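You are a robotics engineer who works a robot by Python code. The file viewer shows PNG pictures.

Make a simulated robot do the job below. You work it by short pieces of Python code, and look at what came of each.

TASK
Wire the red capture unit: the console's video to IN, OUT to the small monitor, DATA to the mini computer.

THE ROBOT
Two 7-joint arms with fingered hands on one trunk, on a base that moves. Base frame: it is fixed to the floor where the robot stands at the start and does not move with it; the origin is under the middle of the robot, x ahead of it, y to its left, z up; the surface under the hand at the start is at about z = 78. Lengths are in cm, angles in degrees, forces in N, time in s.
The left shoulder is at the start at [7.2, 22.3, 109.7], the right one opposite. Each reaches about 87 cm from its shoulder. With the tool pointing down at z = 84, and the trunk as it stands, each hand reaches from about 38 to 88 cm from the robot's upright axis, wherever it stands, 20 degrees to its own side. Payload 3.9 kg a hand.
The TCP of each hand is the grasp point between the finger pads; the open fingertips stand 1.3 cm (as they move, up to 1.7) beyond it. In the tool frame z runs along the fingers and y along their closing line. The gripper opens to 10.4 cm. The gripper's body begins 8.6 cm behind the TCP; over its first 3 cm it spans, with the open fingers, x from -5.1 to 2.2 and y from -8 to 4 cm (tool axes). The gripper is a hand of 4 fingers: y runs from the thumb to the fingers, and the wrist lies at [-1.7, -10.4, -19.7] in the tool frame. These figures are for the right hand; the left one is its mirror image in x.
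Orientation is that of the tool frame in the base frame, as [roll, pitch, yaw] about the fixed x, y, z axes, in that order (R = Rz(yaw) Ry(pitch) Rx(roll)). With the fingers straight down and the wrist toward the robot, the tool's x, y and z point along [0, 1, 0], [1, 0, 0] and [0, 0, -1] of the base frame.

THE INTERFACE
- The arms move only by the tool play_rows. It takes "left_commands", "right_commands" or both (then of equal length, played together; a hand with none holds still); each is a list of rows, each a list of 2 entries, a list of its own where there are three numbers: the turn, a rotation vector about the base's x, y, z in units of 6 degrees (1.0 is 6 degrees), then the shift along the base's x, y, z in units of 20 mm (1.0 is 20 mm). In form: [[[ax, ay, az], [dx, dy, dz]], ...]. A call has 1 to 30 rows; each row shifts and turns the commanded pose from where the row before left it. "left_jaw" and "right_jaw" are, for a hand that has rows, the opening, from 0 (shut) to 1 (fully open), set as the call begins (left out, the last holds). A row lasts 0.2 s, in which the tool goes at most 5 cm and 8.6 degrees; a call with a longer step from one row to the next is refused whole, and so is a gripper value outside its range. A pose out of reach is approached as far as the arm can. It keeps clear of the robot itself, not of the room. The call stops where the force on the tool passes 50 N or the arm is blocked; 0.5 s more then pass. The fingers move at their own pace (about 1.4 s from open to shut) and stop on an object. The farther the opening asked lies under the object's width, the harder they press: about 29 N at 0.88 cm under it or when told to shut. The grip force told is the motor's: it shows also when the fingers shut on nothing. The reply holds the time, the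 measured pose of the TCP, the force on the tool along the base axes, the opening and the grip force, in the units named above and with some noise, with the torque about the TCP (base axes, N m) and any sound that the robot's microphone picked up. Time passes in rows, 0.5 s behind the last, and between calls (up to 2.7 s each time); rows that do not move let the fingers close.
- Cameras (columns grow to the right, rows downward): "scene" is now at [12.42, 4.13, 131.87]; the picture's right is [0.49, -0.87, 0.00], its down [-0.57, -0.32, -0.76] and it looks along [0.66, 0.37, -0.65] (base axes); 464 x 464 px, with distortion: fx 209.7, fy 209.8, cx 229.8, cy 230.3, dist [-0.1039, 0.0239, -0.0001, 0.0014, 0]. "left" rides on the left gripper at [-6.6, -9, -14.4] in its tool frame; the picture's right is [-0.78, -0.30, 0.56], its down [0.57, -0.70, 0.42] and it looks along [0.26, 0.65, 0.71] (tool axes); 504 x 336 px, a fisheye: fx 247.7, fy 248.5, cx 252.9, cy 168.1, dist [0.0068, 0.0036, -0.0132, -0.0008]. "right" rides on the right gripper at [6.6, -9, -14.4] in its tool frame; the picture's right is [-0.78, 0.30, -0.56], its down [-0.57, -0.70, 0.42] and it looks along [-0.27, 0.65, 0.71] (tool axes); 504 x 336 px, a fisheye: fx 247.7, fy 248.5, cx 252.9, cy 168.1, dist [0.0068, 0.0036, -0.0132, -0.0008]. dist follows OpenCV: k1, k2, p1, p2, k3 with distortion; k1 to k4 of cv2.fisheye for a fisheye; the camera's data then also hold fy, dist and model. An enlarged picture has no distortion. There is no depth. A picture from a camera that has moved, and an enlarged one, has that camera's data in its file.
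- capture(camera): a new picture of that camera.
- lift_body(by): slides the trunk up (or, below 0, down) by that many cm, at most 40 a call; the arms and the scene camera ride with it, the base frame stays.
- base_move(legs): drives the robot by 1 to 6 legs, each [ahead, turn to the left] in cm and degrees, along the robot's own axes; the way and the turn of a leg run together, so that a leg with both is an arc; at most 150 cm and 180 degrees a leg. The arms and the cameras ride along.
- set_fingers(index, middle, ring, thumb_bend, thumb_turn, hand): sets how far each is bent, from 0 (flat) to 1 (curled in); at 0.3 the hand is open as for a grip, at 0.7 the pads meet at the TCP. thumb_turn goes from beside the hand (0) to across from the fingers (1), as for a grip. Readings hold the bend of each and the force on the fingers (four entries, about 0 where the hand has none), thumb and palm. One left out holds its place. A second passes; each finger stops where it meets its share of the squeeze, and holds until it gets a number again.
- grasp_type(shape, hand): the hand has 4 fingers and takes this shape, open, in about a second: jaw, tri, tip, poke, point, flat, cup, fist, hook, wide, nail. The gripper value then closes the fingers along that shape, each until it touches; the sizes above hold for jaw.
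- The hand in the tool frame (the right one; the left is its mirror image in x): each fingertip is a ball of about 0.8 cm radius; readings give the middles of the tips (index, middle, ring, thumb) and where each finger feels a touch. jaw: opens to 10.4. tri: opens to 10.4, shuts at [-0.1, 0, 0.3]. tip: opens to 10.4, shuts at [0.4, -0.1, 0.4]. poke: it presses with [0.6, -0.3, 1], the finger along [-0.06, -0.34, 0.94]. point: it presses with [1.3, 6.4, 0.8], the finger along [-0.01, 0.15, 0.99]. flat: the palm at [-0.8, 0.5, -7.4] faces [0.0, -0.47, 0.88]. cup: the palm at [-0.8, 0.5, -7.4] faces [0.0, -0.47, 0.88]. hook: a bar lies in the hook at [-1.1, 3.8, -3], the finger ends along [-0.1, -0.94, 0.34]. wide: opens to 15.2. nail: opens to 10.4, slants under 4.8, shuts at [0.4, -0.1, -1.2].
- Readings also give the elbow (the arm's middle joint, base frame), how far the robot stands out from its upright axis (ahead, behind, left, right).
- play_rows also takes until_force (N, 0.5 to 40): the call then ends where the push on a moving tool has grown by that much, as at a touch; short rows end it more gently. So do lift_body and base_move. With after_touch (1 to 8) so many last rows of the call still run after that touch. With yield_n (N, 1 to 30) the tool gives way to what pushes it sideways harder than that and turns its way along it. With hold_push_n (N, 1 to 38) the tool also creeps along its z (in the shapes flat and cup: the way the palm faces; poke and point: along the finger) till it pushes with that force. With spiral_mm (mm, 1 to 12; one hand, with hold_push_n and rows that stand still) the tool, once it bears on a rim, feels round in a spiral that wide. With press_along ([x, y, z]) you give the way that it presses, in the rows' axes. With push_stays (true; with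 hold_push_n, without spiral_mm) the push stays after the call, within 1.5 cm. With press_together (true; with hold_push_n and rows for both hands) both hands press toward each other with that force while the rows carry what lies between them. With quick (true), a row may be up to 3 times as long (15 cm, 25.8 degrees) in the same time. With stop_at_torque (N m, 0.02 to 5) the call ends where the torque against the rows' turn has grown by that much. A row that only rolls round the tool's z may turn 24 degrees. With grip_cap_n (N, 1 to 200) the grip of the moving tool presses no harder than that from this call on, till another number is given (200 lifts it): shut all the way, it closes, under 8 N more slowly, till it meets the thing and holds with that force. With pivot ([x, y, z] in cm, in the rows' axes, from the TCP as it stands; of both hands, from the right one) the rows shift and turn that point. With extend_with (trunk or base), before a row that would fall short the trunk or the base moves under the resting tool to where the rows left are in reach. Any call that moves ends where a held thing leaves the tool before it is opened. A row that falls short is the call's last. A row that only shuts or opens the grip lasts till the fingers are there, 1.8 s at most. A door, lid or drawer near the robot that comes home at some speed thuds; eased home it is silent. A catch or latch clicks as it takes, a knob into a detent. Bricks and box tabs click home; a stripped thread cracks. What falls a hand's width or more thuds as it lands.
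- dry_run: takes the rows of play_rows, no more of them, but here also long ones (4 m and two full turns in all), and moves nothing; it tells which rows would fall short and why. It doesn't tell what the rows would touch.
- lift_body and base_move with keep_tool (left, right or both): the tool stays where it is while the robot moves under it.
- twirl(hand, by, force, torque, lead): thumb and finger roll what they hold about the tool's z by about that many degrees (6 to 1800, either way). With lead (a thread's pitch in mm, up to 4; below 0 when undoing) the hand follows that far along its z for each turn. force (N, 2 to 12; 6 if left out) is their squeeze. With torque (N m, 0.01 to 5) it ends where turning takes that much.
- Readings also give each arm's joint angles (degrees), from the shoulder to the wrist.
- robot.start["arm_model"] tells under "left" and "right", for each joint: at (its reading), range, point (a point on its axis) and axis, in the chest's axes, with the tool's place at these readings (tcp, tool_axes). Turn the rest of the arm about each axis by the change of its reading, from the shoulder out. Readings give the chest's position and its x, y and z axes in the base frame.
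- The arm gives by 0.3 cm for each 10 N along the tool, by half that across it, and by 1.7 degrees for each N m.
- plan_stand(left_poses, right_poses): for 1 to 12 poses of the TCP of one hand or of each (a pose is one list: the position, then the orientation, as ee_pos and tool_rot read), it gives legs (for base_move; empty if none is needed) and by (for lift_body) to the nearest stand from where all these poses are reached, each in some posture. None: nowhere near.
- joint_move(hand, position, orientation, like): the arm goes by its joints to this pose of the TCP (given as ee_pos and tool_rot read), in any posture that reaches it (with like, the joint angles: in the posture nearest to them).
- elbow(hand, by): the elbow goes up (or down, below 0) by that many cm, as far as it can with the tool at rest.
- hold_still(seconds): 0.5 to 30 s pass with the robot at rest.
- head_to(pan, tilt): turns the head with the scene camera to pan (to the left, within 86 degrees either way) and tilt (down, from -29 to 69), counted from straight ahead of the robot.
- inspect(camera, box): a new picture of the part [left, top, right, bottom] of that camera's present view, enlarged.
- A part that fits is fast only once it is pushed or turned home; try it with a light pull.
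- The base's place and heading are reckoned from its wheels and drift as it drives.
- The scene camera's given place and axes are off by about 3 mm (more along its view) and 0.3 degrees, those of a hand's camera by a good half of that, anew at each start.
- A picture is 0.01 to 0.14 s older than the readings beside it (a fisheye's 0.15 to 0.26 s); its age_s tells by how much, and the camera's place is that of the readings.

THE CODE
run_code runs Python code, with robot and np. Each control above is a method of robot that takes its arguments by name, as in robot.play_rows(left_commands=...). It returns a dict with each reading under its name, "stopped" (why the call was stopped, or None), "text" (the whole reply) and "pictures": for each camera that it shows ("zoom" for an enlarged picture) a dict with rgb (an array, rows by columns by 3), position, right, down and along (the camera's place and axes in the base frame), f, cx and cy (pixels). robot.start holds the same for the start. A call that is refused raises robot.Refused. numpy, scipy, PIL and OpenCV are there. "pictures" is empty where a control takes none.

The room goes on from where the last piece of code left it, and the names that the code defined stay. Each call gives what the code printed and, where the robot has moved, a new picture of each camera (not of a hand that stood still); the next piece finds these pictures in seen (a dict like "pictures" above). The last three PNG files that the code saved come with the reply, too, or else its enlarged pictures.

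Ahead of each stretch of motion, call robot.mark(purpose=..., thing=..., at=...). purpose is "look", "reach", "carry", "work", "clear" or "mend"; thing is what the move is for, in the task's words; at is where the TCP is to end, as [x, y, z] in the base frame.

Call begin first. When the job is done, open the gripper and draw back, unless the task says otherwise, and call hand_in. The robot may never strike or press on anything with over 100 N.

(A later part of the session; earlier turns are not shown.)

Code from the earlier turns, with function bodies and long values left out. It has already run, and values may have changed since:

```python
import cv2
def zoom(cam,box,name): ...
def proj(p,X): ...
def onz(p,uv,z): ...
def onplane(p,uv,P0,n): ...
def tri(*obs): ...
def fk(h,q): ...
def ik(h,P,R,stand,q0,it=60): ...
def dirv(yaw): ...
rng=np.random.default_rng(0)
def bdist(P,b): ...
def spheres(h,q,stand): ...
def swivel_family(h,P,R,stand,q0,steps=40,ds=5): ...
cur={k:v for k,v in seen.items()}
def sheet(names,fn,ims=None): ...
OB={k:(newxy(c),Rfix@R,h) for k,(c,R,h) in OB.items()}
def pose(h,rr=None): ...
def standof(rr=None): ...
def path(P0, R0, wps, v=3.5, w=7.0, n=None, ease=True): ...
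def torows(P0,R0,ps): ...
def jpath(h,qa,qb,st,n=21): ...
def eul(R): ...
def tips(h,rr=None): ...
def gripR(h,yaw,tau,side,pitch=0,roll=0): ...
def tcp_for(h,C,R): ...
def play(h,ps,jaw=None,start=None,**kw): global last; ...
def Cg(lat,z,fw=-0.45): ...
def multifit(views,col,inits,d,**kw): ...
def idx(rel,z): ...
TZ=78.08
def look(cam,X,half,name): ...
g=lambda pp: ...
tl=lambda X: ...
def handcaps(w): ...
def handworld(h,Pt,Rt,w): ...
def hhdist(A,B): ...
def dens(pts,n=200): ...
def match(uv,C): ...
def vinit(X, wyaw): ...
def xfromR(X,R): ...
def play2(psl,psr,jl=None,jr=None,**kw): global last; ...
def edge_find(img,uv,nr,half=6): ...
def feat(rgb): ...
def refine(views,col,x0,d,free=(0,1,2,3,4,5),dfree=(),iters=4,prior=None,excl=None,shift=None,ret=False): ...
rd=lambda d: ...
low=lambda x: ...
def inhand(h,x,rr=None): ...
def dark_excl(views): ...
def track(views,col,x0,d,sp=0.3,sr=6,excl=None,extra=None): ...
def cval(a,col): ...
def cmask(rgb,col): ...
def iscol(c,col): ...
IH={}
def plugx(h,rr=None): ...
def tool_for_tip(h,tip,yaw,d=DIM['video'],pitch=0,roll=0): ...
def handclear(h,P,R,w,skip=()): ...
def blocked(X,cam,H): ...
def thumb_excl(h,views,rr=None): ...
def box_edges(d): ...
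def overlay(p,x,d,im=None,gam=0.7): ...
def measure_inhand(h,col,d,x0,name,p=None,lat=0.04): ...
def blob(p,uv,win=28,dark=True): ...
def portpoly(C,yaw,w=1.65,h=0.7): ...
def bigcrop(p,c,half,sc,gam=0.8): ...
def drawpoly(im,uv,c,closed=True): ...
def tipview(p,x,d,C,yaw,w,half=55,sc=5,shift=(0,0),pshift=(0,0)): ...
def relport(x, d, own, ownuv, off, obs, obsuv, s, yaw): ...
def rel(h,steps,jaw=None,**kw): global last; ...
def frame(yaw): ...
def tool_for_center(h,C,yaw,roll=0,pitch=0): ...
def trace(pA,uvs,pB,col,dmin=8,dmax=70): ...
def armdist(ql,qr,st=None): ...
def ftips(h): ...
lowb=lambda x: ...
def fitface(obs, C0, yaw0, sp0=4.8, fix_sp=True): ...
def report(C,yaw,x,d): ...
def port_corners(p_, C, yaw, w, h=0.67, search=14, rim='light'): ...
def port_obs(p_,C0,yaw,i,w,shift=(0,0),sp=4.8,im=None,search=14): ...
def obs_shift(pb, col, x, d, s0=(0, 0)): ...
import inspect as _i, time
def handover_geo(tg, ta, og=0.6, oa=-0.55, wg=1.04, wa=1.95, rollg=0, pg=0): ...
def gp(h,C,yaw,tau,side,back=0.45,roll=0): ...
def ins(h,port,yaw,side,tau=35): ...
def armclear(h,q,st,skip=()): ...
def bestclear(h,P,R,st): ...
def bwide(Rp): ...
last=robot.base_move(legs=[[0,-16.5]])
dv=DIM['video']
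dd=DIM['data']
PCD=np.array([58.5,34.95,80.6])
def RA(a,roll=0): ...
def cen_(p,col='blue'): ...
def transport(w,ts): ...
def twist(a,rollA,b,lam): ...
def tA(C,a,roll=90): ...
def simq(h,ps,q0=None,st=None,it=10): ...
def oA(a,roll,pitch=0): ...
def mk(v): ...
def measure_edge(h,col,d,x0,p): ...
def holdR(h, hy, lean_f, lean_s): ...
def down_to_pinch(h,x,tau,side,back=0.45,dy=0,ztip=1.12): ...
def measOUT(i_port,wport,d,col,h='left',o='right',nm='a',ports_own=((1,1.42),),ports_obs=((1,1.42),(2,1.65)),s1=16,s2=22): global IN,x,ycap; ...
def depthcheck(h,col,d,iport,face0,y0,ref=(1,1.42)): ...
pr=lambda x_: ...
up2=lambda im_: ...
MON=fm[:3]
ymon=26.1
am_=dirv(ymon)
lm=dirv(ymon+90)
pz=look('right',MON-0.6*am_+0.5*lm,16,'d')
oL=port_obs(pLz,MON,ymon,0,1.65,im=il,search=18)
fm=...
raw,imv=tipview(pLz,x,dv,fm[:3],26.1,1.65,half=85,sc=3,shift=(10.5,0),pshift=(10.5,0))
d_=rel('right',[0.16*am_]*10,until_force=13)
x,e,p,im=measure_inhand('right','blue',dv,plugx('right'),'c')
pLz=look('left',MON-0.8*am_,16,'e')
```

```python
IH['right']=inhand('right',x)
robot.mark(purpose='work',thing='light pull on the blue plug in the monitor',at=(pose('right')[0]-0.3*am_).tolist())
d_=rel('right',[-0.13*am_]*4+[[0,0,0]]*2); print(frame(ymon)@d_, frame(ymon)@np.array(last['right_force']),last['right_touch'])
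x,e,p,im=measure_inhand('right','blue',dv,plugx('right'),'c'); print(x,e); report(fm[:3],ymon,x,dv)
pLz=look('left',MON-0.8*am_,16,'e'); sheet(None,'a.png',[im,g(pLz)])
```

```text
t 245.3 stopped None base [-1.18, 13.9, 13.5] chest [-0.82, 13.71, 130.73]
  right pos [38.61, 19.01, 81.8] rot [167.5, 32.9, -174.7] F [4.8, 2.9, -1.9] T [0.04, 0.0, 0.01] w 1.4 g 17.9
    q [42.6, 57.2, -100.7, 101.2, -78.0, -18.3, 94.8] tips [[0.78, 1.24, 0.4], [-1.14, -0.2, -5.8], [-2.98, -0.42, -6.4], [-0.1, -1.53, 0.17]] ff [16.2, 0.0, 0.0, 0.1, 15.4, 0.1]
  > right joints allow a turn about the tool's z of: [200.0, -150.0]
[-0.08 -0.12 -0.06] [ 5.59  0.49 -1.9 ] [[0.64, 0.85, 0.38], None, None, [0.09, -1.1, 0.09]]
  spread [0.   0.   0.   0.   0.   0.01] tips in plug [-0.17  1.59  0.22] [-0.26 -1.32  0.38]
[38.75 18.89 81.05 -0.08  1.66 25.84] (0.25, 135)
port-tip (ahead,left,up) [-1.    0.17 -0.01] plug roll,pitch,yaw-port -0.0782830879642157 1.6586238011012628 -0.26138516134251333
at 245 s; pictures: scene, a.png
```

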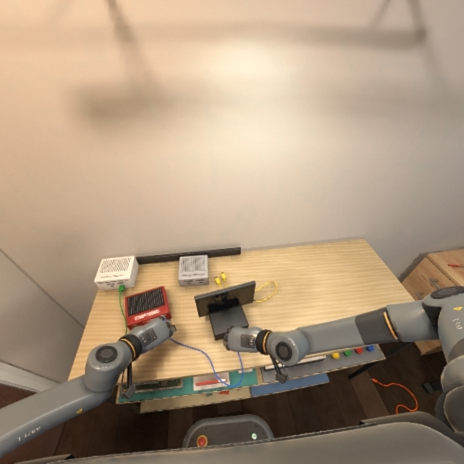

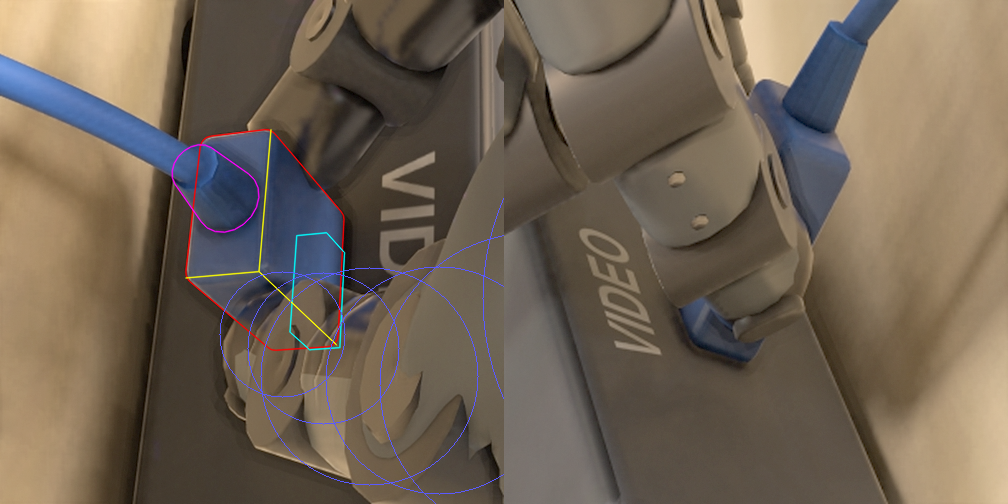

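```python
robot.mark(purpose='clear',thing='blue plug in the monitor',at=[35.5,17.5,88])
rel('right',[0.25*am_,0.2*am_+[0,0,-0.05]]); print(frame(ymon)@np.array(last['right_force']))
rel('right',[[0,0,0],[0,0,0],[0,0,0.6]-0.2*am_,[0,0,1.4]-0.7*am_,[0,0,1.8]-1.0*am_,[0,0,1.6]-0.9*am_,[0,0,0.7]-0.4*am_],jaw=0.3)
pLz=look('left',MON-0.8*am_,16,'e'); pS=look('scene',(61,29,79),20,'a'); pS2=look('scene',(56,22,79),55,'b'); pL=look('left',(60,28,79),30,'c')
sheet(None,'a.png',[g(pLz),g(pL)]); sheet(None,'b.png',[np.array(pS['rgb']),np.array(pS2['rgb'])])
```

```text
t 246.2 stopped None base [-1.19, 13.9, 13.5] chest [-0.93, 13.65, 130.73]
  right pos [38.69, 19.11, 81.69] rot [167.5, 32.8, -174.6] F [-0.3, -1.2, 1.6] T [0.02, -0.02, 0.03] w 1.34 g 7.9
    q [42.7, 56.9, -100.5, 100.8, -78.3, -17.9, 95.3] tips [[0.83, 1.29, 0.58], [-1.14, -0.2, -5.8], [-2.98, -0.42, -6.4], [-0.01, -1.73, 0.22]] ff [8.7, 0.0, 0.0, 0.0, 8.6, 0.0]
  > right joints allow a turn about the tool's z of: [200.0, -170.0]
[-0.8  -0.95  1.6 ]
t 249.0 stopped None base [-1.19, 13.9, 13.5] chest [-0.9, 13.67, 130.57]
  right pos [35.73, 17.63, 87.94] rot [167.4, 32.9, -174.6] F [0.5, 0.2, -0.2] T [0.02, -0.03, -0.05] w 3.44 g 0.1
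    q [47.0, 66.4, -106.2, 117.6, -63.2, -22.7, 79.2] tips [[0.92, 2.3, 0.36], [-1.09, -0.45, -4.62], [-3.04, -0.77, -5.45], [0.0, -2.46, 0.14]] ff [0.0, 0.1, 0.0, 0.0, 0.0, 0.0]
  > right joints allow a turn about the tool's z of: [210.0, -120.0]
at 249 s; pictures: scene, right, a.png, b.png
```

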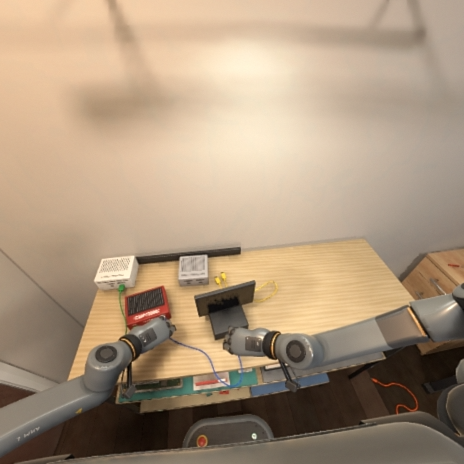

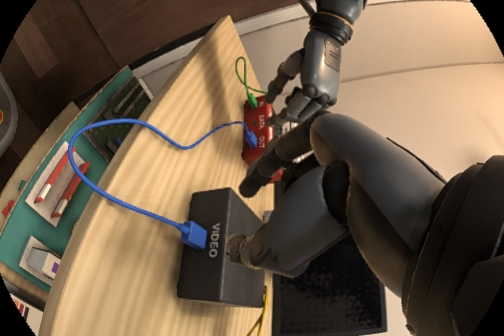

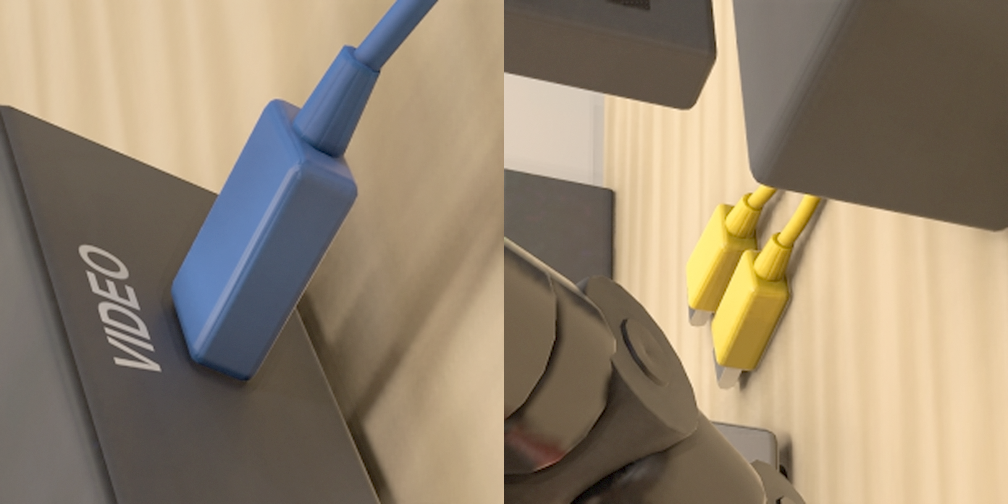

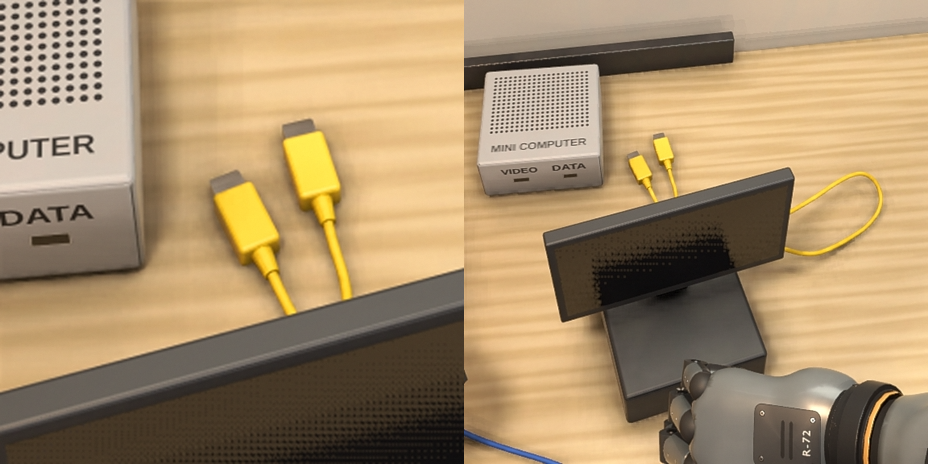

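```python
cur.update(seen)
c1=onz(pS,(246,222),TZ+0.9); c2=onz(pS,(310,168),TZ+0.9); print(c1,c2)
m=cmask(pS['rgb'],'yellow')>0; m2=cmask(pL['rgb'],'yellow')>0
y1,e=multifit([pS],'yellow',[np.array([c1[0],c1[1],TZ+0.52,0,0,y_]) for y_ in (30,40)],dd,free=(0,1,5)); y1,_,e=refine([pS],'yellow',y1,dd,free=(0,1,5)); print(y1,e)
y2,e=multifit([pS],'yellow',[np.array([c2[0],c2[1],TZ+0.52,0,0,y_]) for y_ in (20,30)],dd,free=(0,1,5)); y2,_,e=refine([pS],'yellow',y2,dd,free=(0,1,5)); print(y2,e)
print(refine([pS],'yellow',y2,dd,free=(0,1,5),dfree=('W','L'))[1])
im=overlay(pS,y2,dd,overlay(pS,y1,dd)); il=overlay(pL,y2,dd,overlay(pL,y1,dd))
pP=look('scene',PCD+[0,2.4,0],22,'d'); ip=g(pP).copy()
sheet(None,'a.png',[im,il,np.repeat((m*255).astype(np.uint8)[...,None],3,2)]); sheet(None,'b.png',[ip,np.repeat((m2*255).astype(np.uint8)[...,None],3,2)])
```

```text
[61.37 28.59 78.98] [64.06 26.69 78.98]
[61.61 28.64 78.6   0.    0.   33.03] (0.37, 101)
[64.26 26.67 78.6   0.    0.   24.28] (0.68, 100)
{'L': np.float64(2.779799176663091), 'W': np.float64(1.5314000815222166), 'T': 1.04, 'r': 0.15, 'bl': 0.95, 'b0': 0.41, 'b1': 0.3, 'sl': 0.9, 'sw': 1.2, 'st': 0.45}
at 249 s; pictures: a.png, b.png
```

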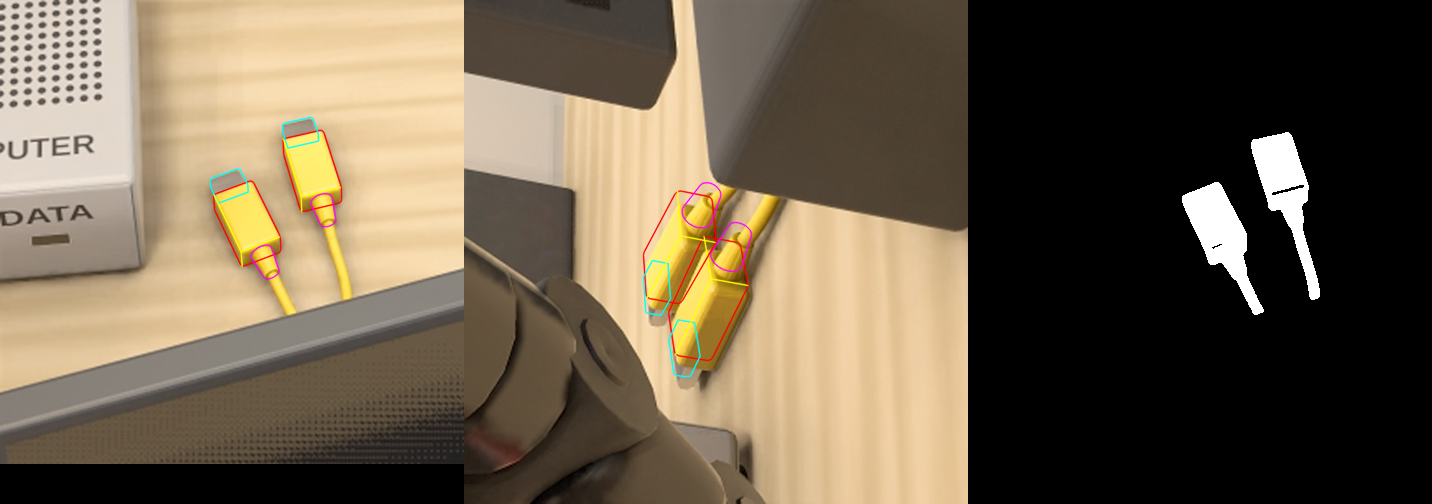

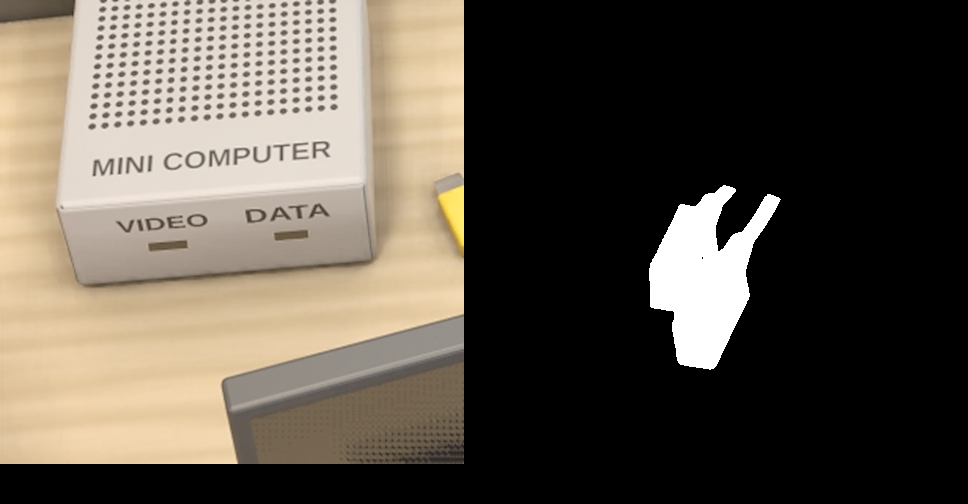

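```python
c=np.array([42.4,31,98.3])
p1=look('scene',c,14,'a'); p2=look('left',c,22,'b'); p3=look('left',c-[0,0,11.8],22,'c')
ims=[]
b=OB['screen']
cor=np.array([b[0]+b[1]@(b[2]*np.array([i,j,k])) for i in (-1,1) for j in (1,) for k in (-1,1)]); print(cor)
for p_ in (p1,p2,p3):
    im=g(p_).copy()
    for uv in proj(p_,cor): cv2.circle(im,tuple(np.round(uv).astype(int).tolist()),4,(255,0,0),1)
    ims.append(im)
sheet(None,'a.png',ims)
FR=onz(pP,(372,260),TZ+0.15); FL=onz(pP,(81,285),TZ+0.15); print(FR,FL,np.degrees(np.arctan2(*(FL-FR)[[1,0]]))-90,np.linalg.norm(FL-FR))
ypc=np.degrees(np.arctan2(*(FL-FR)[[1,0]]))-90
print([onplane(pP,uv,FR,dirv(ypc)) for uv in ((291,235),(168,246),(365,184),(61,208))]); print(OB['pc'])
```

```text
[[41.57 30.74 86.5 ]
 [41.57 30.74 98.3 ]
 [42.9  31.42 86.5 ]
 [42.9  31.42 98.3 ]]
[59.41 32.16 78.23] [56.55 43.39 78.23] 14.326689017194752 11.586754286067006
[array([58.66, 35.11, 80.42]), array([57.47, 39.78, 80.39]), array([59.44, 32.08, 83.38]), array([56.56, 43.32, 83.46])]
(array([63.54, 39.36, 80.67]), array([[ 0.97, -0.26,  0.  ],
       [ 0.26,  0.97,  0.  ],
       [ 0.  ,  0.  ,  1.  ]]), array([6.  , 6.  , 2.92]))
at 249 s; pictures: a.png
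```

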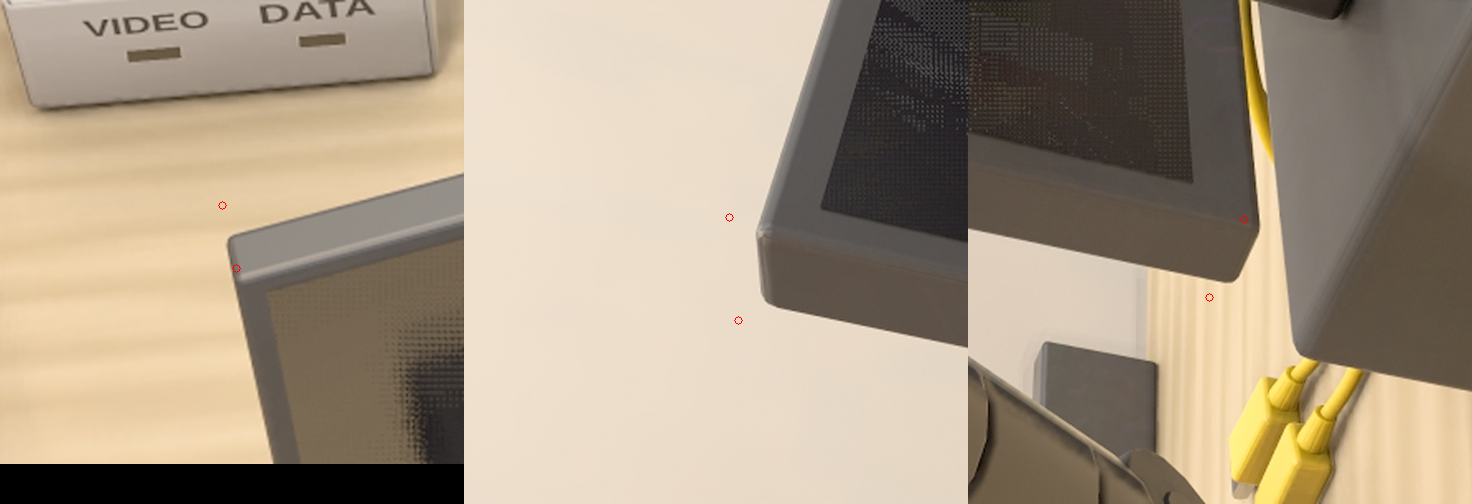

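```python
tb=tri((p1,(227,237)),(p2,(763-464,303))); tf=tri((p1,(238,284)),(p2,(758-464,228))); print(tb,tf)
bb=onplane(p3,(1236-968,284),tb[0],dirv(116.1)); print(bb)
ctr=(tb[0]+tf[0])/2; th=np.linalg.norm((tb[0]-tf[0])[:2]); print(th)
Rm_=np.array([dirv(26.1),dirv(116.1),[0,0,1.]]).T
OB['screen']=(np.r_[(ctr-9.3*dirv(116.1))[:2],(ctr[2]+86.1)/2],Rm_,np.array([th/2+0.05,9.4,(ctr[2]-86.1)/2+0.1]))
PCD=np.array([58.66,35.11,80.5]); ypc=14.6
OB['pc']=(np.r_[((FL+FR)/2+6*dirv(ypc))[:2],80.7],np.array([dirv(ypc),dirv(ypc+90),[0,0,1.]]).T,np.array([6,5.9,2.85]))
print(OB['screen'])
st=standof()
for tau in (0,5,10,15,20,25):
    P,R=gp('left',(y1[0],y1[1],TZ+1.0),y1[5],tau,1,back=0.45); P2,R2=gp('left',PCD-1.4*dirv(ypc)+[0,0,0.45],ypc,tau,1); P3,R3=gp('left',(y2[0],y2[1],TZ+1.0),y2[5],tau,1)
    P4,R4=gp('left',PCD-3.5*dirv(ypc)+[0,0,0.45],ypc,tau,1)
    print(tau,'y1',handclear('left',P,R,2.4,skip=('table',))[:2],'| ins',handclear('left',P2,R2,1.6,skip=('table',))[:2],handclear('left',P4,R4,1.6,skip=('table','pc'))[:1],'| y2',handclear('left',P3,R3,2.6,skip=('table',))[:2])
```

```text
(array([42.43, 31.26, 97.97]), [0.06, 0.06]) (array([41.45, 30.76, 97.95]), [0.08, 0.08])
[42.51 31.3  86.24]
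1.1013901762388578
(array([46.03, 22.66, 92.03]), array([[ 0.9 , -0.44,  0.  ],
       [ 0.44,  0.9 ,  0.  ],
       [ 0.  ,  0.  ,  1.  ]]), array([0.6 , 9.4 , 6.03]))
0 y1 [(-0.0, 'pc', 'th2'), (4.7, 'screen', 'cam')] | ins [(-0.2, 'pc', 'mid2'), (7.3, 'monbase', 'idx1')] [(5.3, 'monbase', 'idx2')] | y2 [(1.7, 'pc', 'th1'), (6.2, 'bar', 'ring1')]
5 y1 [(0.2, 'pc', 'th2'), (3.4, 'screen', 'cam')] | ins [(0.0, 'pc', 'mid2'), (7.0, 'monbase', 'idx1')] [(5.0, 'monbase', 'idx1')] | y2 [(1.8, 'pc', 'th1'), (6.1, 'screen', 'cam')]
10 y1 [(0.4, 'pc', 'th2'), (2.2, 'screen', 'cam')] | ins [(0.3, 'pc', 'mid2'), (6.6, 'monbase', 'idx1')] [(4.6, 'monbase', 'idx1')] | y2 [(1.8, 'pc', 'th1'), (4.8, 'screen', 'cam')]
15 y1 [(0.6, 'pc', 'th2'), (1.0, 'screen', 'cam')] | ins [(0.6, 'pc', 'mid2'), (6.2, 'monbase', 'idx1')] [(4.3, 'monbase', 'idx1')] | y2 [(1.8, 'pc', 'th1'), (3.7, 'screen', 'cam')]
20 y1 [(-0.0, 'screen', 'cam'), (0.8, 'pc', 'th2')] | ins [(0.9, 'pc', 'mid2'), (5.8, 'monbase', 'idx1')] [(3.9, 'monbase', 'idx1')] | y2 [(1.8, 'pc', 'th1'), (2.6, 'screen', 'cam')]
25 y1 [(-1.0, 'screen', 'cam'), (0.9, 'pc', 'th2')] | ins [(1.0, 'pc', 'th3'), (5.3, 'monbase', 'idx1')] [(3.5, 'monbase', 'idx1')] | y2 [(1.7, 'screen', 'cam'), (1.9, 'pc', 'th1')]
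at 249 s; pictures: none, as the robot has not moved
```

```python
res=[]
for tau in (8,12,16,20):
  for dy in (-8,-4,0,4,8):
    for back in (0.45,0.75):
        R=gripR('left',y1[5]+dy,tau,1); C=np.r_[y1[:2],TZ+1.0]-back*dirv(y1[5]); P=tcp_for('left',C,R); hc={k:v for v,k,_ in [(c[0],c[1],c[2]) for c in handclear('left',P,R,2.3,skip=('table',))]}
        R2=gripR('left',ypc+dy,tau,1); P2=tcp_for('left',PCD-(1.4+back)*dirv(ypc)+[0,0,0.45],R2); c2=handclear('left',P2,R2,1.6,skip=('table',))[0]
        res.append((round(min(hc.get('screen',9)-0.8,hc['pc']*1.6,c2[0]*1.6),2),tau,dy,back,hc,c2))
res.sort(key=lambda r:-r[0])
for r_ in res[:10]: print(r_)
# lateral room beside the near plug
for back in (0.3,0.45,0.75):
    Ci=np.r_[y1[:2],0]-back*dirv(y1[5])-(0.8+0.82+0.2)*dirv(y1[5]+90); o=frame(y2[5])@(Ci-np.r_[y2[:2],0]); print(back,'index centre in the far plug frame',o)
pH=look('right',pose('left')[0]+[-3,2,7],70,'a'); pH2=look('scene',pose('left')[0]+pose('left')[1]@[-6.6,-9,-14.4],30,'b'); sheet(None,'a.png',[g(pH),g(pH2)])
```

```text
(0.8, 12, -4, 0.75, {'pc': 0.5, 'screen': 1.9, 'monbase': 6.2}, (0.7, 'pc', 'mid2'))
(0.8, 16, -8, 0.75, {'pc': 0.5, 'screen': 1.6, 'monbase': 6.0}, (0.9, 'pc', 'mid2'))
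(0.64, 8, -4, 0.75, {'pc': 0.4, 'screen': 2.9, 'monbase': 6.6}, (0.4, 'pc', 'mid2'))
(0.64, 8, 0, 0.75, {'pc': 0.6, 'screen': 2.3, 'monbase': 6.4}, (0.4, 'pc', 'mid2'))
(0.64, 8, 4, 0.75, {'pc': 0.8, 'screen': 1.9, 'monbase': 6.1}, (0.4, 'pc', 'mid2'))
(0.64, 8, 8, 0.75, {'pc': 1.1, 'screen': 1.5, 'monbase': 5.9}, (0.4, 'pc', 'mid2'))
(0.64, 12, 0, 0.45, {'pc': 0.5, 'screen': 1.7, 'monbase': 6.2}, (0.4, 'pc', 'mid2'))
(0.6, 12, 0, 0.75, {'pc': 0.8, 'screen': 1.4, 'monbase': 5.9}, (0.6, 'pc', 'mid2'))
(0.5, 12, 4, 0.45, {'pc': 0.7, 'screen': 1.3, 'monbase': 6.0}, (0.4, 'pc', 'mid2'))
(0.5, 16, -4, 0.45, {'pc': 0.4, 'screen': 1.3, 'monbase': 6.0}, (0.7, 'pc', 'mid2'))
0.3 index centre in the far plug frame [-1.62  1.03  0.  ]
0.45 index centre in the far plug frame [-1.77  1.01  0.  ]
0.75 index centre in the far plug frame [-2.07  0.96  0.  ]
at 249 s; pictures: a.png
```

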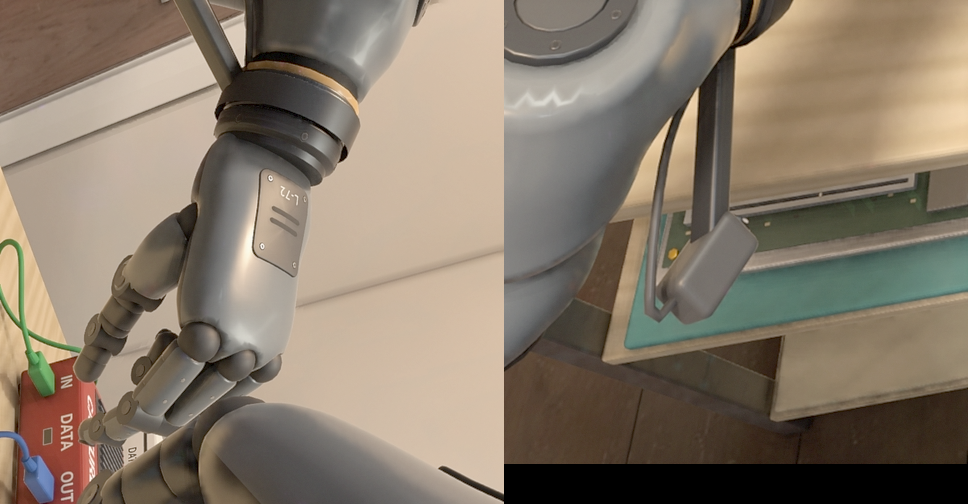

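```python
ims=[]
for h,camname in (('left','scene'),('right','scene'),('right','left')):
    P,R=pose(h); sg=1 if h=='right' else -1; c0=np.array([6.6*sg,-9,-14.4]); ax=np.array([-0.265*sg,0.65,0.71])
    try: p_=look(camname,P+R@(c0-2*ax),22 if camname=='scene' else 40,'b')
    except Exception as e: print(e); continue
    im=g(p_).copy()
    for t_ in (0,1,2,3,4):
        X=P+R@(c0-t_*ax); uv=proj(p_,X); cv2.circle(im,tuple(np.round(uv).astype(int).tolist()),int(p_['f']*(1.4 if t_ in(1,3) else 0.1)/np.linalg.norm(X-p_['position'])),(255,0,0),1)
    ims.append(im)
sheet(None,'a.png',ims)
```

```text
at 249 s; pictures: a.png
```

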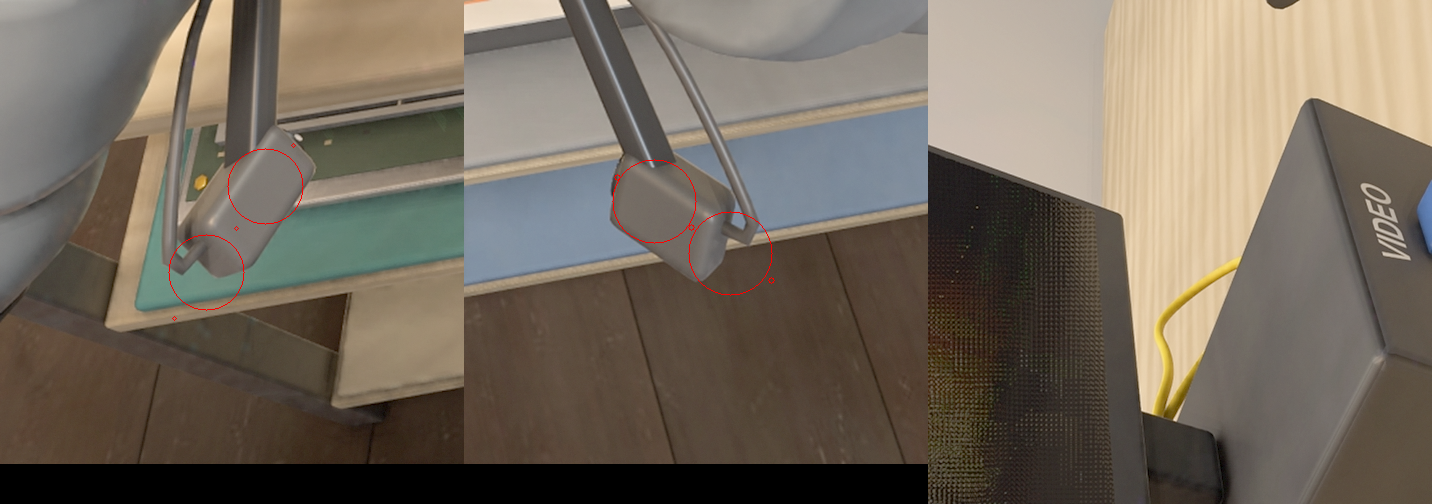

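```python
src=_i.getsource(handcaps).replace("((6.8,-9.6,-15.1),(1,-7,-15),1.7,'cam')]","((6.76,-9.39,-14.83),(7.18,-10.43,-15.96),1.8,'cam'),((6.8,-9.6,-15.1),(1,-7,-15),1.0,'cam')]"); exec(src)
src=_i.getsource(spheres).replace("cap(tl([6.8,-9.6,-15.1]),tl([1,-7,-15]),1.7,'cam',3)","cap(tl([7.18,-10.43,-15.96]),tl([6.76,-9.39,-14.83]),1.8,'cam',2); cap(tl([6.8,-9.6,-15.1]),tl([1,-7,-15]),1.0,'cam',3)"); exec(src)
res=[]
for tau in (5,8,11,14):
  for dy in (-8,-4,0,4):
    for back in (0.7,):
        R=gripR('left',y1[5]+dy,tau,1); C=np.r_[y1[:2],TZ+1.0]-back*dirv(y1[5])+0.15*dirv(y1[5]+90); P=tcp_for('left',C,R); hc={c[1]:c[0] for c in handclear('left',P,R,2.1,skip=('table',))}
        R2=gripR('left',ypc+dy,tau,1); P2=tcp_for('left',PCD-(1.4+back)*dirv(ypc)+[0,0,0.45],R2); c2=handclear('left',P2,R2,1.6,skip=('table',))[0]
        print(tau,dy,back,hc,c2)
Rg=gripR('left',y1[5]-2,10,1); Cg_=np.r_[y1[:2],TZ+1.0]-0.7*dirv(y1[5])+0.15*dirv(y1[5]+90); Pg=tcp_for('left',Cg_,Rg)
PL0,RL0=pose('left')
psl=path(PL0,RL0,[((44,42.5,90.5),None),((56,39,90),Rg),((61.5,31.5,88),None),(Pg+[0.4,0,5.5],Rg)],v=3.6)
mm,ee,j,Q=simq('left',psl); print(len(psl),mm,ee,j)
for (P,R),q in zip(psl,Q): print(np.round(P,1),np.round(q).astype(int),handclear('left',P,R,2.2,skip=('table',))[0],armclear('left',q,st))
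q,e,m,_=ik('left',Pg,Rg,st,Q[-1]); print(np.round(q),e,m,armclear('left',q,st))
print(robot.dry_run(left_commands=torows(PL0,RL0,psl+path(*psl[-1],[(Pg,Rg)],n=3)))['text'])
```

```text
5 -8 0.7 {'pc': -0.0, 'screen': 3.5, 'monbase': 7.3} (0.2, 'pc', 'mid2')
5 -4 0.7 {'pc': 0.2, 'screen': 2.9, 'monbase': 7.0} (0.2, 'pc', 'mid2')
5 0 0.7 {'pc': 0.4, 'screen': 2.3, 'monbase': 6.8} (0.2, 'pc', 'mid2')
5 4 0.7 {'pc': 0.6, 'screen': 1.8, 'monbase': 6.5} (0.2, 'pc', 'mid2')
8 -8 0.7 {'pc': 0.1, 'screen': 2.7, 'monbase': 6.9} (0.4, 'pc', 'mid2')
8 -4 0.7 {'pc': 0.3, 'screen': 2.1, 'monbase': 6.7} (0.4, 'pc', 'mid2')
8 0 0.7 {'pc': 0.5, 'screen': 1.5, 'monbase': 6.4} (0.4, 'pc', 'mid2')
8 4 0.7 {'pc': 0.7, 'screen': 1.0, 'monbase': 6.2} (0.3, 'pc', 'mid2')
11 -8 0.7 {'pc': 0.2, 'screen': 1.9, 'monbase': 6.6} (0.6, 'pc', 'mid2')
11 -4 0.7 {'pc': 0.4, 'screen': 1.3, 'monbase': 6.3} (0.6, 'pc', 'mid2')
11 0 0.7 {'pc': 0.6, 'screen': 0.8, 'monbase': 6.1} (0.5, 'pc', 'mid2')
11 4 0.7 {'screen': 0.3, 'pc': 0.8, 'monbase': 5.9} (0.5, 'pc', 'mid2')
14 -8 0.7 {'pc': 0.3, 'screen': 1.2, 'monbase': 6.3} (0.8, 'pc', 'mid2')
14 -4 0.7 {'pc': 0.5, 'screen': 0.6, 'monbase': 6.0} (0.7, 'pc', 'mid2')
14 0 0.7 {'screen': 0.1, 'pc': 0.7, 'monbase': 5.8} (0.7, 'pc', 'mid2')
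14 4 0.7 {'screen': -0.4, 'pc': 1.0, 'monbase': 5.5} (0.7, 'pc', 'mid2')
13 24.638157023019232 1.594263725819045e-10 14.060468818549545
[36.  41.5 87.3] [  1  72 -59 118 -40 -21  51] (6.4, 'cap', 'th3') (14.5, 'screen', 'flange')
[38.  42.  88.6] [  9  75 -64 119 -30 -21  48] (5.6, 'cap', 'th3') (13.3, 'screen', 'flange')
[40.9 42.4 89.9] [ 22  76 -71 119 -16 -20  44] (5.4, 'cap', 'th3') (12.1, 'screen', 'flange')
[44.1 42.5 90.5] [ 35  75 -79 117  -2 -19  40] (5.7, 'screen', 'idx1') (11.2, 'screen', 'flange')
[47.4 42.1 90.5] [ 46  72 -87 112  11 -17  36] (5.8, 'cap', 'th3') (10.5, 'screen', 'flange')
[50.6 41.3 90.3] [ 56  67 -94 106  23 -15  33] (6.2, 'cap', 'th3') (10.3, 'screen', 'flange')
[53.6 40.2 90.2] [  66   61 -102  100   35  -12   31] (6.2, 'pc', 'idx3') (9.2, 'screen', 'cam')
[56.5 38.7 89.9] [  76   54 -111   93   48   -8   29] (5.2, 'pc', 'idx3') (7.9, 'screen', 'cam')
[58.8 36.5 89.5] [  78   48 -112   88   51   -7   29] (4.7, 'pc', 'th3') (6.3, 'screen', 'cam')
[60.7 33.8 88.9] [  78   42 -113   82   54   -7   30] (4.0, 'pc', 'th3') (5.2, 'screen', 'cam')
[61.5 31.  87.7] [  76   36 -111   78   53   -9   30] (2.8, 'pc', 'th3') (3.9, 'screen', 'cam')
[61.7 29.3 85.9] [  73   33 -109   74   51  -10   31] (1.5, 'pc', 'th3') (2.4, 'screen', 'cam')
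[61.7 28.6 85. ] [  72   31 -108   73   50  -10   31] (1.5, 'pc', 'th3') (1.8, 'screen', 'cam')
[ 59.  25. -94.  63.  58. -15.   7.] 3.798813574124715e-14 48.309265901538325 (-0.3, 'screen', 'fore')
every row is in reach
left fingertips at the last pose, as now bent (base frame): [[62.2, 26.3, 79.2], [61.0, 29.3, 84.3], [62.0, 30.7, 85.4], [59.6, 30.4, 79.2]]
at 249 s; pictures: scene
```

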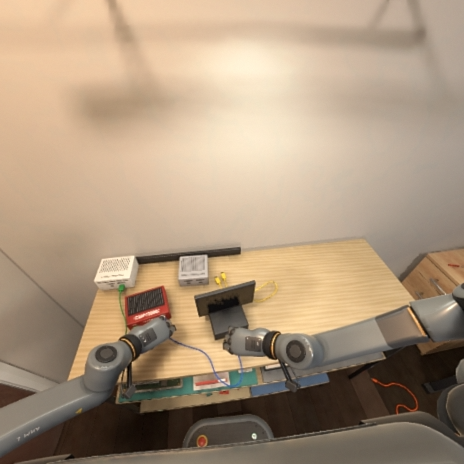

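```python
def foreclear(h,q,st):
    s=[x_ for x_ in spheres(h,q,st) if x_[2] in ('fore','wrist','elbow','upper','flange')]; P=np.array([x_[0] for x_ in s]); r=np.array([x_[1] for x_ in s]); d=bdist(P,OB['screen'])-r; return round(float(d.min()),1),s[d.argmin()][2]
q,e,m,_=ik('left',Pg,Rg,st,Q[-1],10); print(np.round(q),foreclear('left',q,st))
for q2,m2,p2 in swivel_family('left',Pg,Rg,st,q,steps=22,ds=9): print(np.round(q2).astype(int),round(m2),'elbow',np.round(p2[3]),foreclear('left',q2,st))
Pi_,Ri_=gp('left',PCD-1.4*dirv(ypc)+[0,0,0.45],ypc,10,1,back=0.7); P3,R3=gp('left',(y2[0],y2[1],TZ+1.0),y2[5],20,1)
for nm,(P,R) in (('ins',(Pi_,Ri_)),('y2',(P3,R3))):
    q1=ik('left',P,R,st,q,20)[0]; print(nm,np.round(q1),foreclear('left',q1,st))
```

```text
[  66.   25. -109.   61.   49.   -6.   29.] (0.7, 'fore')
[ 53  21 -79  40 -70  21 119] 38 elbow [ 24.  47. 115.] (6.1, 'wrist')
[ 55  22 -84  40 -64  19 117] 38 elbow [ 25.  47. 115.] (6.2, 'wrist')
[ 56  22 -89  41 -57  17 115] 39 elbow [ 25.  47. 116.] (6.4, 'wrist')
[ 58  23 -94  42 -50  16 113] 40 elbow [ 25.  47. 117.] (6.5, 'wrist')
[ 59  23 -98  43 -43  14 110] 41 elbow [ 26.  47. 117.] (6.7, 'wrist')
[  61   23 -102   44  -36   12  107] 42 elbow [ 26.  47. 118.] (7.0, 'wrist')
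[  62   23 -105   45  -29   11  103] 42 elbow [ 26.  47. 118.] (7.0, 'flange')
[  63   23 -108   46  -22    9   99] 39 elbow [ 26.  47. 118.] (7.0, 'flange')
[  64   23 -111   48  -15    8   94] 36 elbow [ 27.  47. 119.] (6.8, 'fore')
[  65   23 -113   49   -9    7   89] 34 elbow [ 27.  47. 119.] (6.3, 'fore')
[  66   23 -114   51   -2    6   83] 33 elbow [ 27.  47. 119.] (5.8, 'fore')
[  66   23 -115   52    5    4   78] 32 elbow [ 27.  47. 120.] (5.3, 'fore')
[  67   23 -116   54   11    3   72] 31 elbow [ 27.  47. 120.] (4.7, 'fore')
[  67   23 -116   55   18    2   66] 31 elbow [ 27.  47. 120.] (4.1, 'fore')
[  67   24 -116   57   24    1   60] 31 elbow [ 27.  47. 120.] (3.4, 'fore')
[  67   24 -115   58   30    0   53] 32 elbow [ 27.  47. 120.] (2.7, 'fore')
[  67   24 -114   59   36   -2   47] 33 elbow [ 27.  47. 120.] (2.1, 'fore')
[  67   24 -113   60   41   -3   40] 34 elbow [ 27.  47. 120.] (1.5, 'fore')
[  66   24 -110   61   46   -5   33] 37 elbow [ 27.  48. 120.] (1.0, 'fore')
[  65   25 -107   62   50   -7   26] 40 elbow [ 27.  48. 120.] (0.5, 'fore')
[  63   25 -104   62   54   -9   20] 43 elbow [ 26.  48. 119.] (0.1, 'fore')
[ 61  25 -99  63  56 -12  13] 48 elbow [ 26.  48. 118.] (-0.2, 'fore')
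[ 56  25 -88  63  58 -18   2] 48 elbow [ 24.  48. 116.] (-0.4, 'fore')
[ 53  24 -82  63  57 -21  -3] 47 elbow [ 24.  48. 115.] (-0.4, 'fore')
[ 50  23 -76  62  56 -24  -8] 46 elbow [ 23.  48. 114.] (-0.3, 'fore')
[ 47  22 -70  62  54 -27 -12] 45 elbow [ 22.  47. 113.] (-0.3, 'fore')
[ 44  20 -64  62  52 -30 -16] 43 elbow [ 21.  47. 112.] (-0.2, 'fore')
[ 41  18 -58  61  50 -33 -20] 41 elbow [ 21.  46. 111.] (-0.4, 'fore')
[ 38  15 -52  60  47 -36 -24] 38 elbow [ 20.  45. 110.] (-0.5, 'fore')
[ 36  12 -46  60  44 -38 -28] 35 elbow [ 19.  43. 109.] (-0.6, 'fore')
[ 34   9 -40  59  41 -41 -32] 32 elbow [ 19.  42. 108.] (-0.7, 'fore')
[ 33   6 -34  58  38 -43 -36] 29 elbow [ 19.  41. 108.] (-0.6, 'fore')
[ 32   2 -28  58  34 -45 -40] 25 elbow [ 18.  39. 107.] (-0.5, 'fore')
[ 31  -1 -22  57  31 -47 -44] 22 elbow [ 18.  38. 107.] (-0.4, 'fore')
[ 30  -5 -16  56  27 -48 -48] 18 elbow [ 18.  36. 107.] (-0.4, 'fore')
[ 30  -8 -10  55  23 -49 -52] 15 elbow [ 18.  35. 107.] (-0.2, 'fore')
[ 31 -12  -4  54  19 -50 -55] 11 elbow [ 19.  33. 107.] (0.0, 'fore')
[ 32 -15   3  54  16 -51 -59] 8 elbow [ 19.  32. 108.] (0.3, 'fore')
[ 33 -18   9  53  12 -52 -63] 5 elbow [ 19.  31. 108.] (0.6, 'fore')
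[ 35 -21  16  52   8 -52 -66] 2 elbow [ 20.  30. 109.] (0.9, 'fore')
ins [  77.   34. -129.   70.   46.   15.   31.] (8.8, 'fore')
y2 [  60.   19. -101.   53.   38.   -5.   21.] (-0.3, 'fore')
at 249 s; pictures: none, as the robot has not moved
```

```python
Ppre=Pg+[0.4,0,5.5]
def mk(v):
    return path(PL0,RL0,[((44,42.5,90.5),gripR('left',30+v[0],28+v[1],1,roll=v[2])),((56,39,90),gripR('left',30+v[3],16+v[4],1,roll=v[5])),((61.5,31.5,88),None),(Ppre,Rg)],v=3.6)
res=[]; t0=time.time()
for k in range(150):
    v=rng.normal(0,1,6)*[6,7,8,6,7,8]; ps=mk(v); mm,ee,jump,Q=simq('left',ps); res.append((round(abs(Q[-1][4]+25)*0.3+0.15*np.abs(v).sum()+max(0,jump-18),1),np.round(Q[-1]).astype(int).tolist(),round(jump),len(ps),np.round(v)))
    if time.time()-t0>45: break
res.sort(key=lambda r:r[0])
for r_ in res[:6]: print(r_)
ps=mk(res[0][-1]); mm,ee,j,Q=simq('left',ps)
for (P,R),q in zip(ps,Q): print(np.round(P,1),np.round(q).astype(int),handclear('left',P,R,2.2,skip=('table',))[0],foreclear('left',q,st))
Ppi,Rpi=gp('left',PCD-4.0*dirv(ypc)+[0,0,0.45],ypc,10,1,back=0.7)
seq=path(Ppre,Rg,[(Pg,Rg)],n=4,ease=False)+path(Pg,Rg,[(Pg+[-1,-0.3,2],Rg),(Ppi,Rpi)],n=8)+path(Ppi,Rpi,[(Pi_,Ri_)],n=3)+path(Pi_,Ri_,[(Pi_+[-1,0,6],Ri_),(P3+[0,0,6],R3),(P3,R3)],n=12)
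mm,ee,j,Q2=simq('left',seq,q0=Q[-1]); print()
for (P,R),q in list(zip(seq,Q2))[::2]: print(np.round(P,1),np.round(q).astype(int),foreclear('left',q,st))
```

```text
(np.float64(9.1), [75, 29, -118, 61, -10, 5, 98], 17, 13, array([ -5.,   4., -14.,   0.,   3.,  -5.]))
(np.float64(10.9), [72, 29, -110, 56, -35, 10, 116], 14, 13, array([ -1.,  10., -13.,  -4.,   7., -18.]))
(np.float64(12.6), [76, 29, -120, 63, 2, 3, 87], 18, 13, array([ -0.,   2., -12.,   2.,  -7.,  -8.]))
(np.float64(13.7), [76, 29, -120, 63, 1, 3, 88], 13, 13, array([  3.,  -2., -16.,   3.,   3., -11.]))
(np.float64(14.2), [76, 29, -120, 64, 7, 2, 82], 17, 13, array([-10.,  -6.,  -9.,   2.,  -2.,   3.]))
(np.float64(15.6), [76, 29, -120, 65, 9, 2, 81], 12, 13, array([ -7.,   0., -11.,   7.,   3.,  -9.]))
[36.  41.5 87.3] [ -3  71 -55 117 -45 -17  54] (6.4, 'cap', 'th3') (14.9, 'flange')
[38.  42.  88.6] [ -2  70 -50 115 -45 -11  56] (5.4, 'cap', 'th3') (14.4, 'flange')
[40.9 42.4 89.9] [ -2  67 -45 110 -45  -2  58] (5.1, 'cap', 'th3') (14.0, 'flange')
[44.1 42.5 90.5] [  1  61 -42 104 -43   6  58] (5.3, 'cap', 'th3') (13.5, 'flange')
[47.4 42.1 90.5] [ 17  65 -56 100 -41   2  67] (5.3, 'cap', 'th3') (11.9, 'flange')
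[50.6 41.3 90.3] [ 35  66 -73  96 -37   0  75] (5.9, 'cap', 'th3') (10.7, 'flange')
[53.6 40.2 90.2] [ 50  63 -88  91 -32  -1  82] (6.4, 'pc', 'idx3') (10.1, 'flange')
[56.5 38.7 89.9] [  63   57 -100   85  -25   -1   87] (5.2, 'pc', 'th3') (10.3, 'flange')
[58.8 36.5 89.5] [  69   50 -106   79  -21    1   90] (4.5, 'pc', 'th3') (10.5, 'flange')
[60.7 33.8 88.9] [  73   43 -111   73  -17    2   93] (3.8, 'screen', 'cam') (10.5, 'flange')
[61.5 31.  87.7] [  76   36 -115   68  -13    3   96] (2.8, 'pc', 'th3') (9.9, 'fore')
[61.7 29.3 85.9] [  75   31 -117   63  -11    4   98] (1.5, 'pc', 'th3') (8.6, 'fore')
[61.7 28.6 85. ] [  75   29 -118   61  -11    5   98] (1.5, 'pc', 'th3') (8.1, 'fore')

[61.6 28.6 83.6] [  72   28 -117   58  -11    5   96] (7.7, 'fore')
[61.4 28.6 80.9] [  67   25 -114   52  -11    6   93] (6.8, 'fore')
[61.1 28.4 80.1] [  66   24 -113   51  -11    6   92] (6.5, 'fore')
[59.3 28.5 81.5] [  68   29 -113   59  -14    6   91] (6.2, 'flange')
[56.9 30.8 81.5] [  64   35 -108   63  -18   11   84] (6.9, 'flange')
[54.9 33.5 81.4] [  61   40 -105   66  -20   16   77] (7.9, 'flange')
[55.3 34.2 81.4] [  61   40 -104   63  -20   19   76] (8.8, 'flange')
[57.  34.7 81.4] [  61   37 -104   58  -18   22   75] (10.4, 'flange')
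[56.4 34.7 83.9] [  65   42 -105   65  -20   20   79] (9.9, 'flange')
[56.7 34.  87.3] [  70   45 -108   72  -22   15   84] (9.3, 'flange')
[60.  30.6 86.9] [  71   38 -109   67  -21   10   88] (9.3, 'flange')
[63.4 27.3 86.2] [  72   28 -111   58  -19    6   90] (8.1, 'fore')
[64.1 26.6 82.2] [  64   22 -106   48  -20    5   85] (5.6, 'fore')
[64.1 26.6 79.6] [  59   17 -101   39  -20    7   79] (4.4, 'fore')
at 249 s; pictures: none, as the robot has not moved
```

```python
ps=mk(np.array([-3,6,-14,-2,5,-9.])); mm,ee,j,Q=simq('left',ps); c1=min(handclear('left',P,R,2.2,skip=('table',))[0] for P,R in ps); print(len(ps),mm,j,np.round(Q[-1]),c1)
d=robot.dry_run(left_commands=torows(PL0,RL0,ps))['text']; print(d)
if d.startswith('every') and c1[0]>1.2:
    robot.mark(purpose='reach',thing='plug of the yellow data cable',at=Pg.tolist())
    play('left',ps,jaw=0.21)
    print(foreclear('left',last['left_joint angles'],standof()))
    pL=look('left',(y1[:3]+y2[:3])/2,55,'a'); pS=look('scene',(50,30,95),40,'b'); sheet(None,'a.png',[g(pL),g(pS)])
```

```text
13 27.107749739541944 14.665862655354946 [  74.   29. -117.   60.  -16.    6.  102.] (1.5, 'pc', 'th3')
every row is in reach
left fingertips at the last pose, as now bent (base frame): [[62.6, 26.3, 84.7], [61.4, 29.3, 89.8], [62.4, 30.7, 90.9], [60.0, 30.3, 84.7]]
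t 252.0 stopped None base [-1.19, 13.9, 13.5] chest [-0.88, 13.66, 130.58]
  left pos [61.74, 28.59, 85.19] rot [176.8, -9.6, 43.7] F [0.1, 0.0, -0.8] T [0.03, 0.01, 0.02] w 2.37 g 0.0
    q [75.6, 29.2, -118.9, 61.6, -5.8, 4.5, 93.9] tips [[-0.78, 1.85, 0.42], [1.09, -0.39, -4.65], [3.01, -0.75, -5.41], [-0.02, -1.97, 0.37]] ff [0.1, 0.0, 0.0, 0.1, 0.1, 0.0]
  > left joints allow a turn about the tool's z of: [40.0, -130.0]
(7.9, 'fore')
at 252 s; pictures: scene, left, a.png
```

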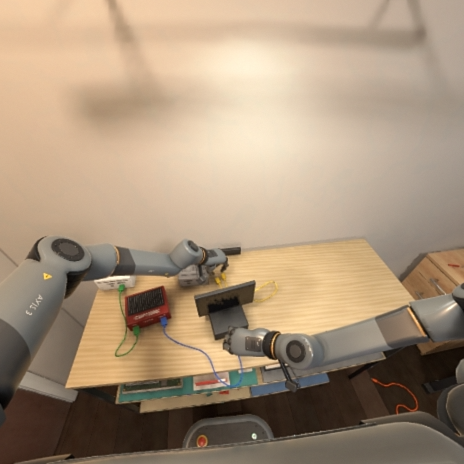

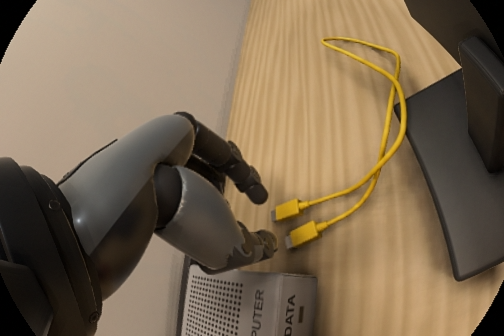

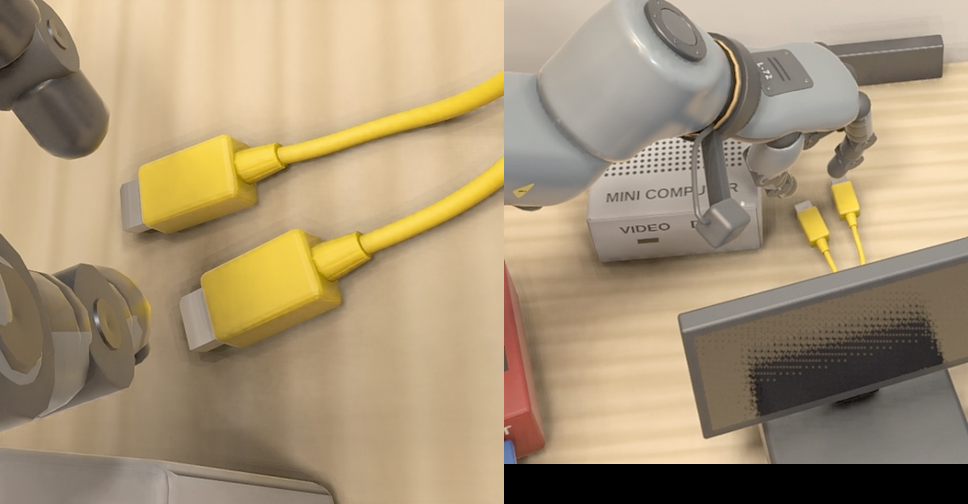

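```python
cur.update(seen)
exc=thumb_excl('left',[pL])
Y1,e=multifit([pL],'yellow',[y1+[dx,dy,0,0,0,0] for dx in (-0.2,0.2) for dy in (-0.2,0.2)],dd,free=(0,1,5),excl=exc); Y1,d1,e=refine([pL],'yellow',Y1,dd,free=(0,1,5),dfree=('W','L','T'),excl=exc); print(Y1,e,{k:round(float(d1[k]),2) for k in 'WLT'})
Y2,e=multifit([pL],'yellow',[y2+[dx,dy,0,0,0,0] for dx in (-0.2,0.2) for dy in (-0.2,0.2)],dd,free=(0,1,5),excl=exc); Y2,d2,e=refine([pL],'yellow',Y2,dd,free=(0,1,5),dfree=('W','L','T'),excl=exc); print(Y2,e,{k:round(float(d2[k]),2) for k in 'WLT'})
im=overlay(pL,Y2,d2,overlay(pL,Y1,d1))
pX=zoom('left',[310,25,460,175],'x') if False else robot.inspect(camera='left',box=[300,25,470,195])['pictures']['zoom']
pP=look('left',PCD-[0,1.0,0],40,'d'); ip=g(pP).copy(); oP=port_obs(pP,PCD,ypc,0,1.42,im=ip,search=25)
sheet(None,'a.png',[im,g(pX),ip])
```

```text
[61.59 28.76 78.6   0.    0.   34.25] (0.23, 170) {'W': 1.55, 'L': 2.73, 'T': 1.1}
[64.22 26.8  78.6   0.    0.   25.41] (0.22, 145) {'W': 1.55, 'L': 2.73, 'T': 1.09}
 port 0 score 18.8 moved [0.6 4.4]
at 252 s; pictures: a.png
```

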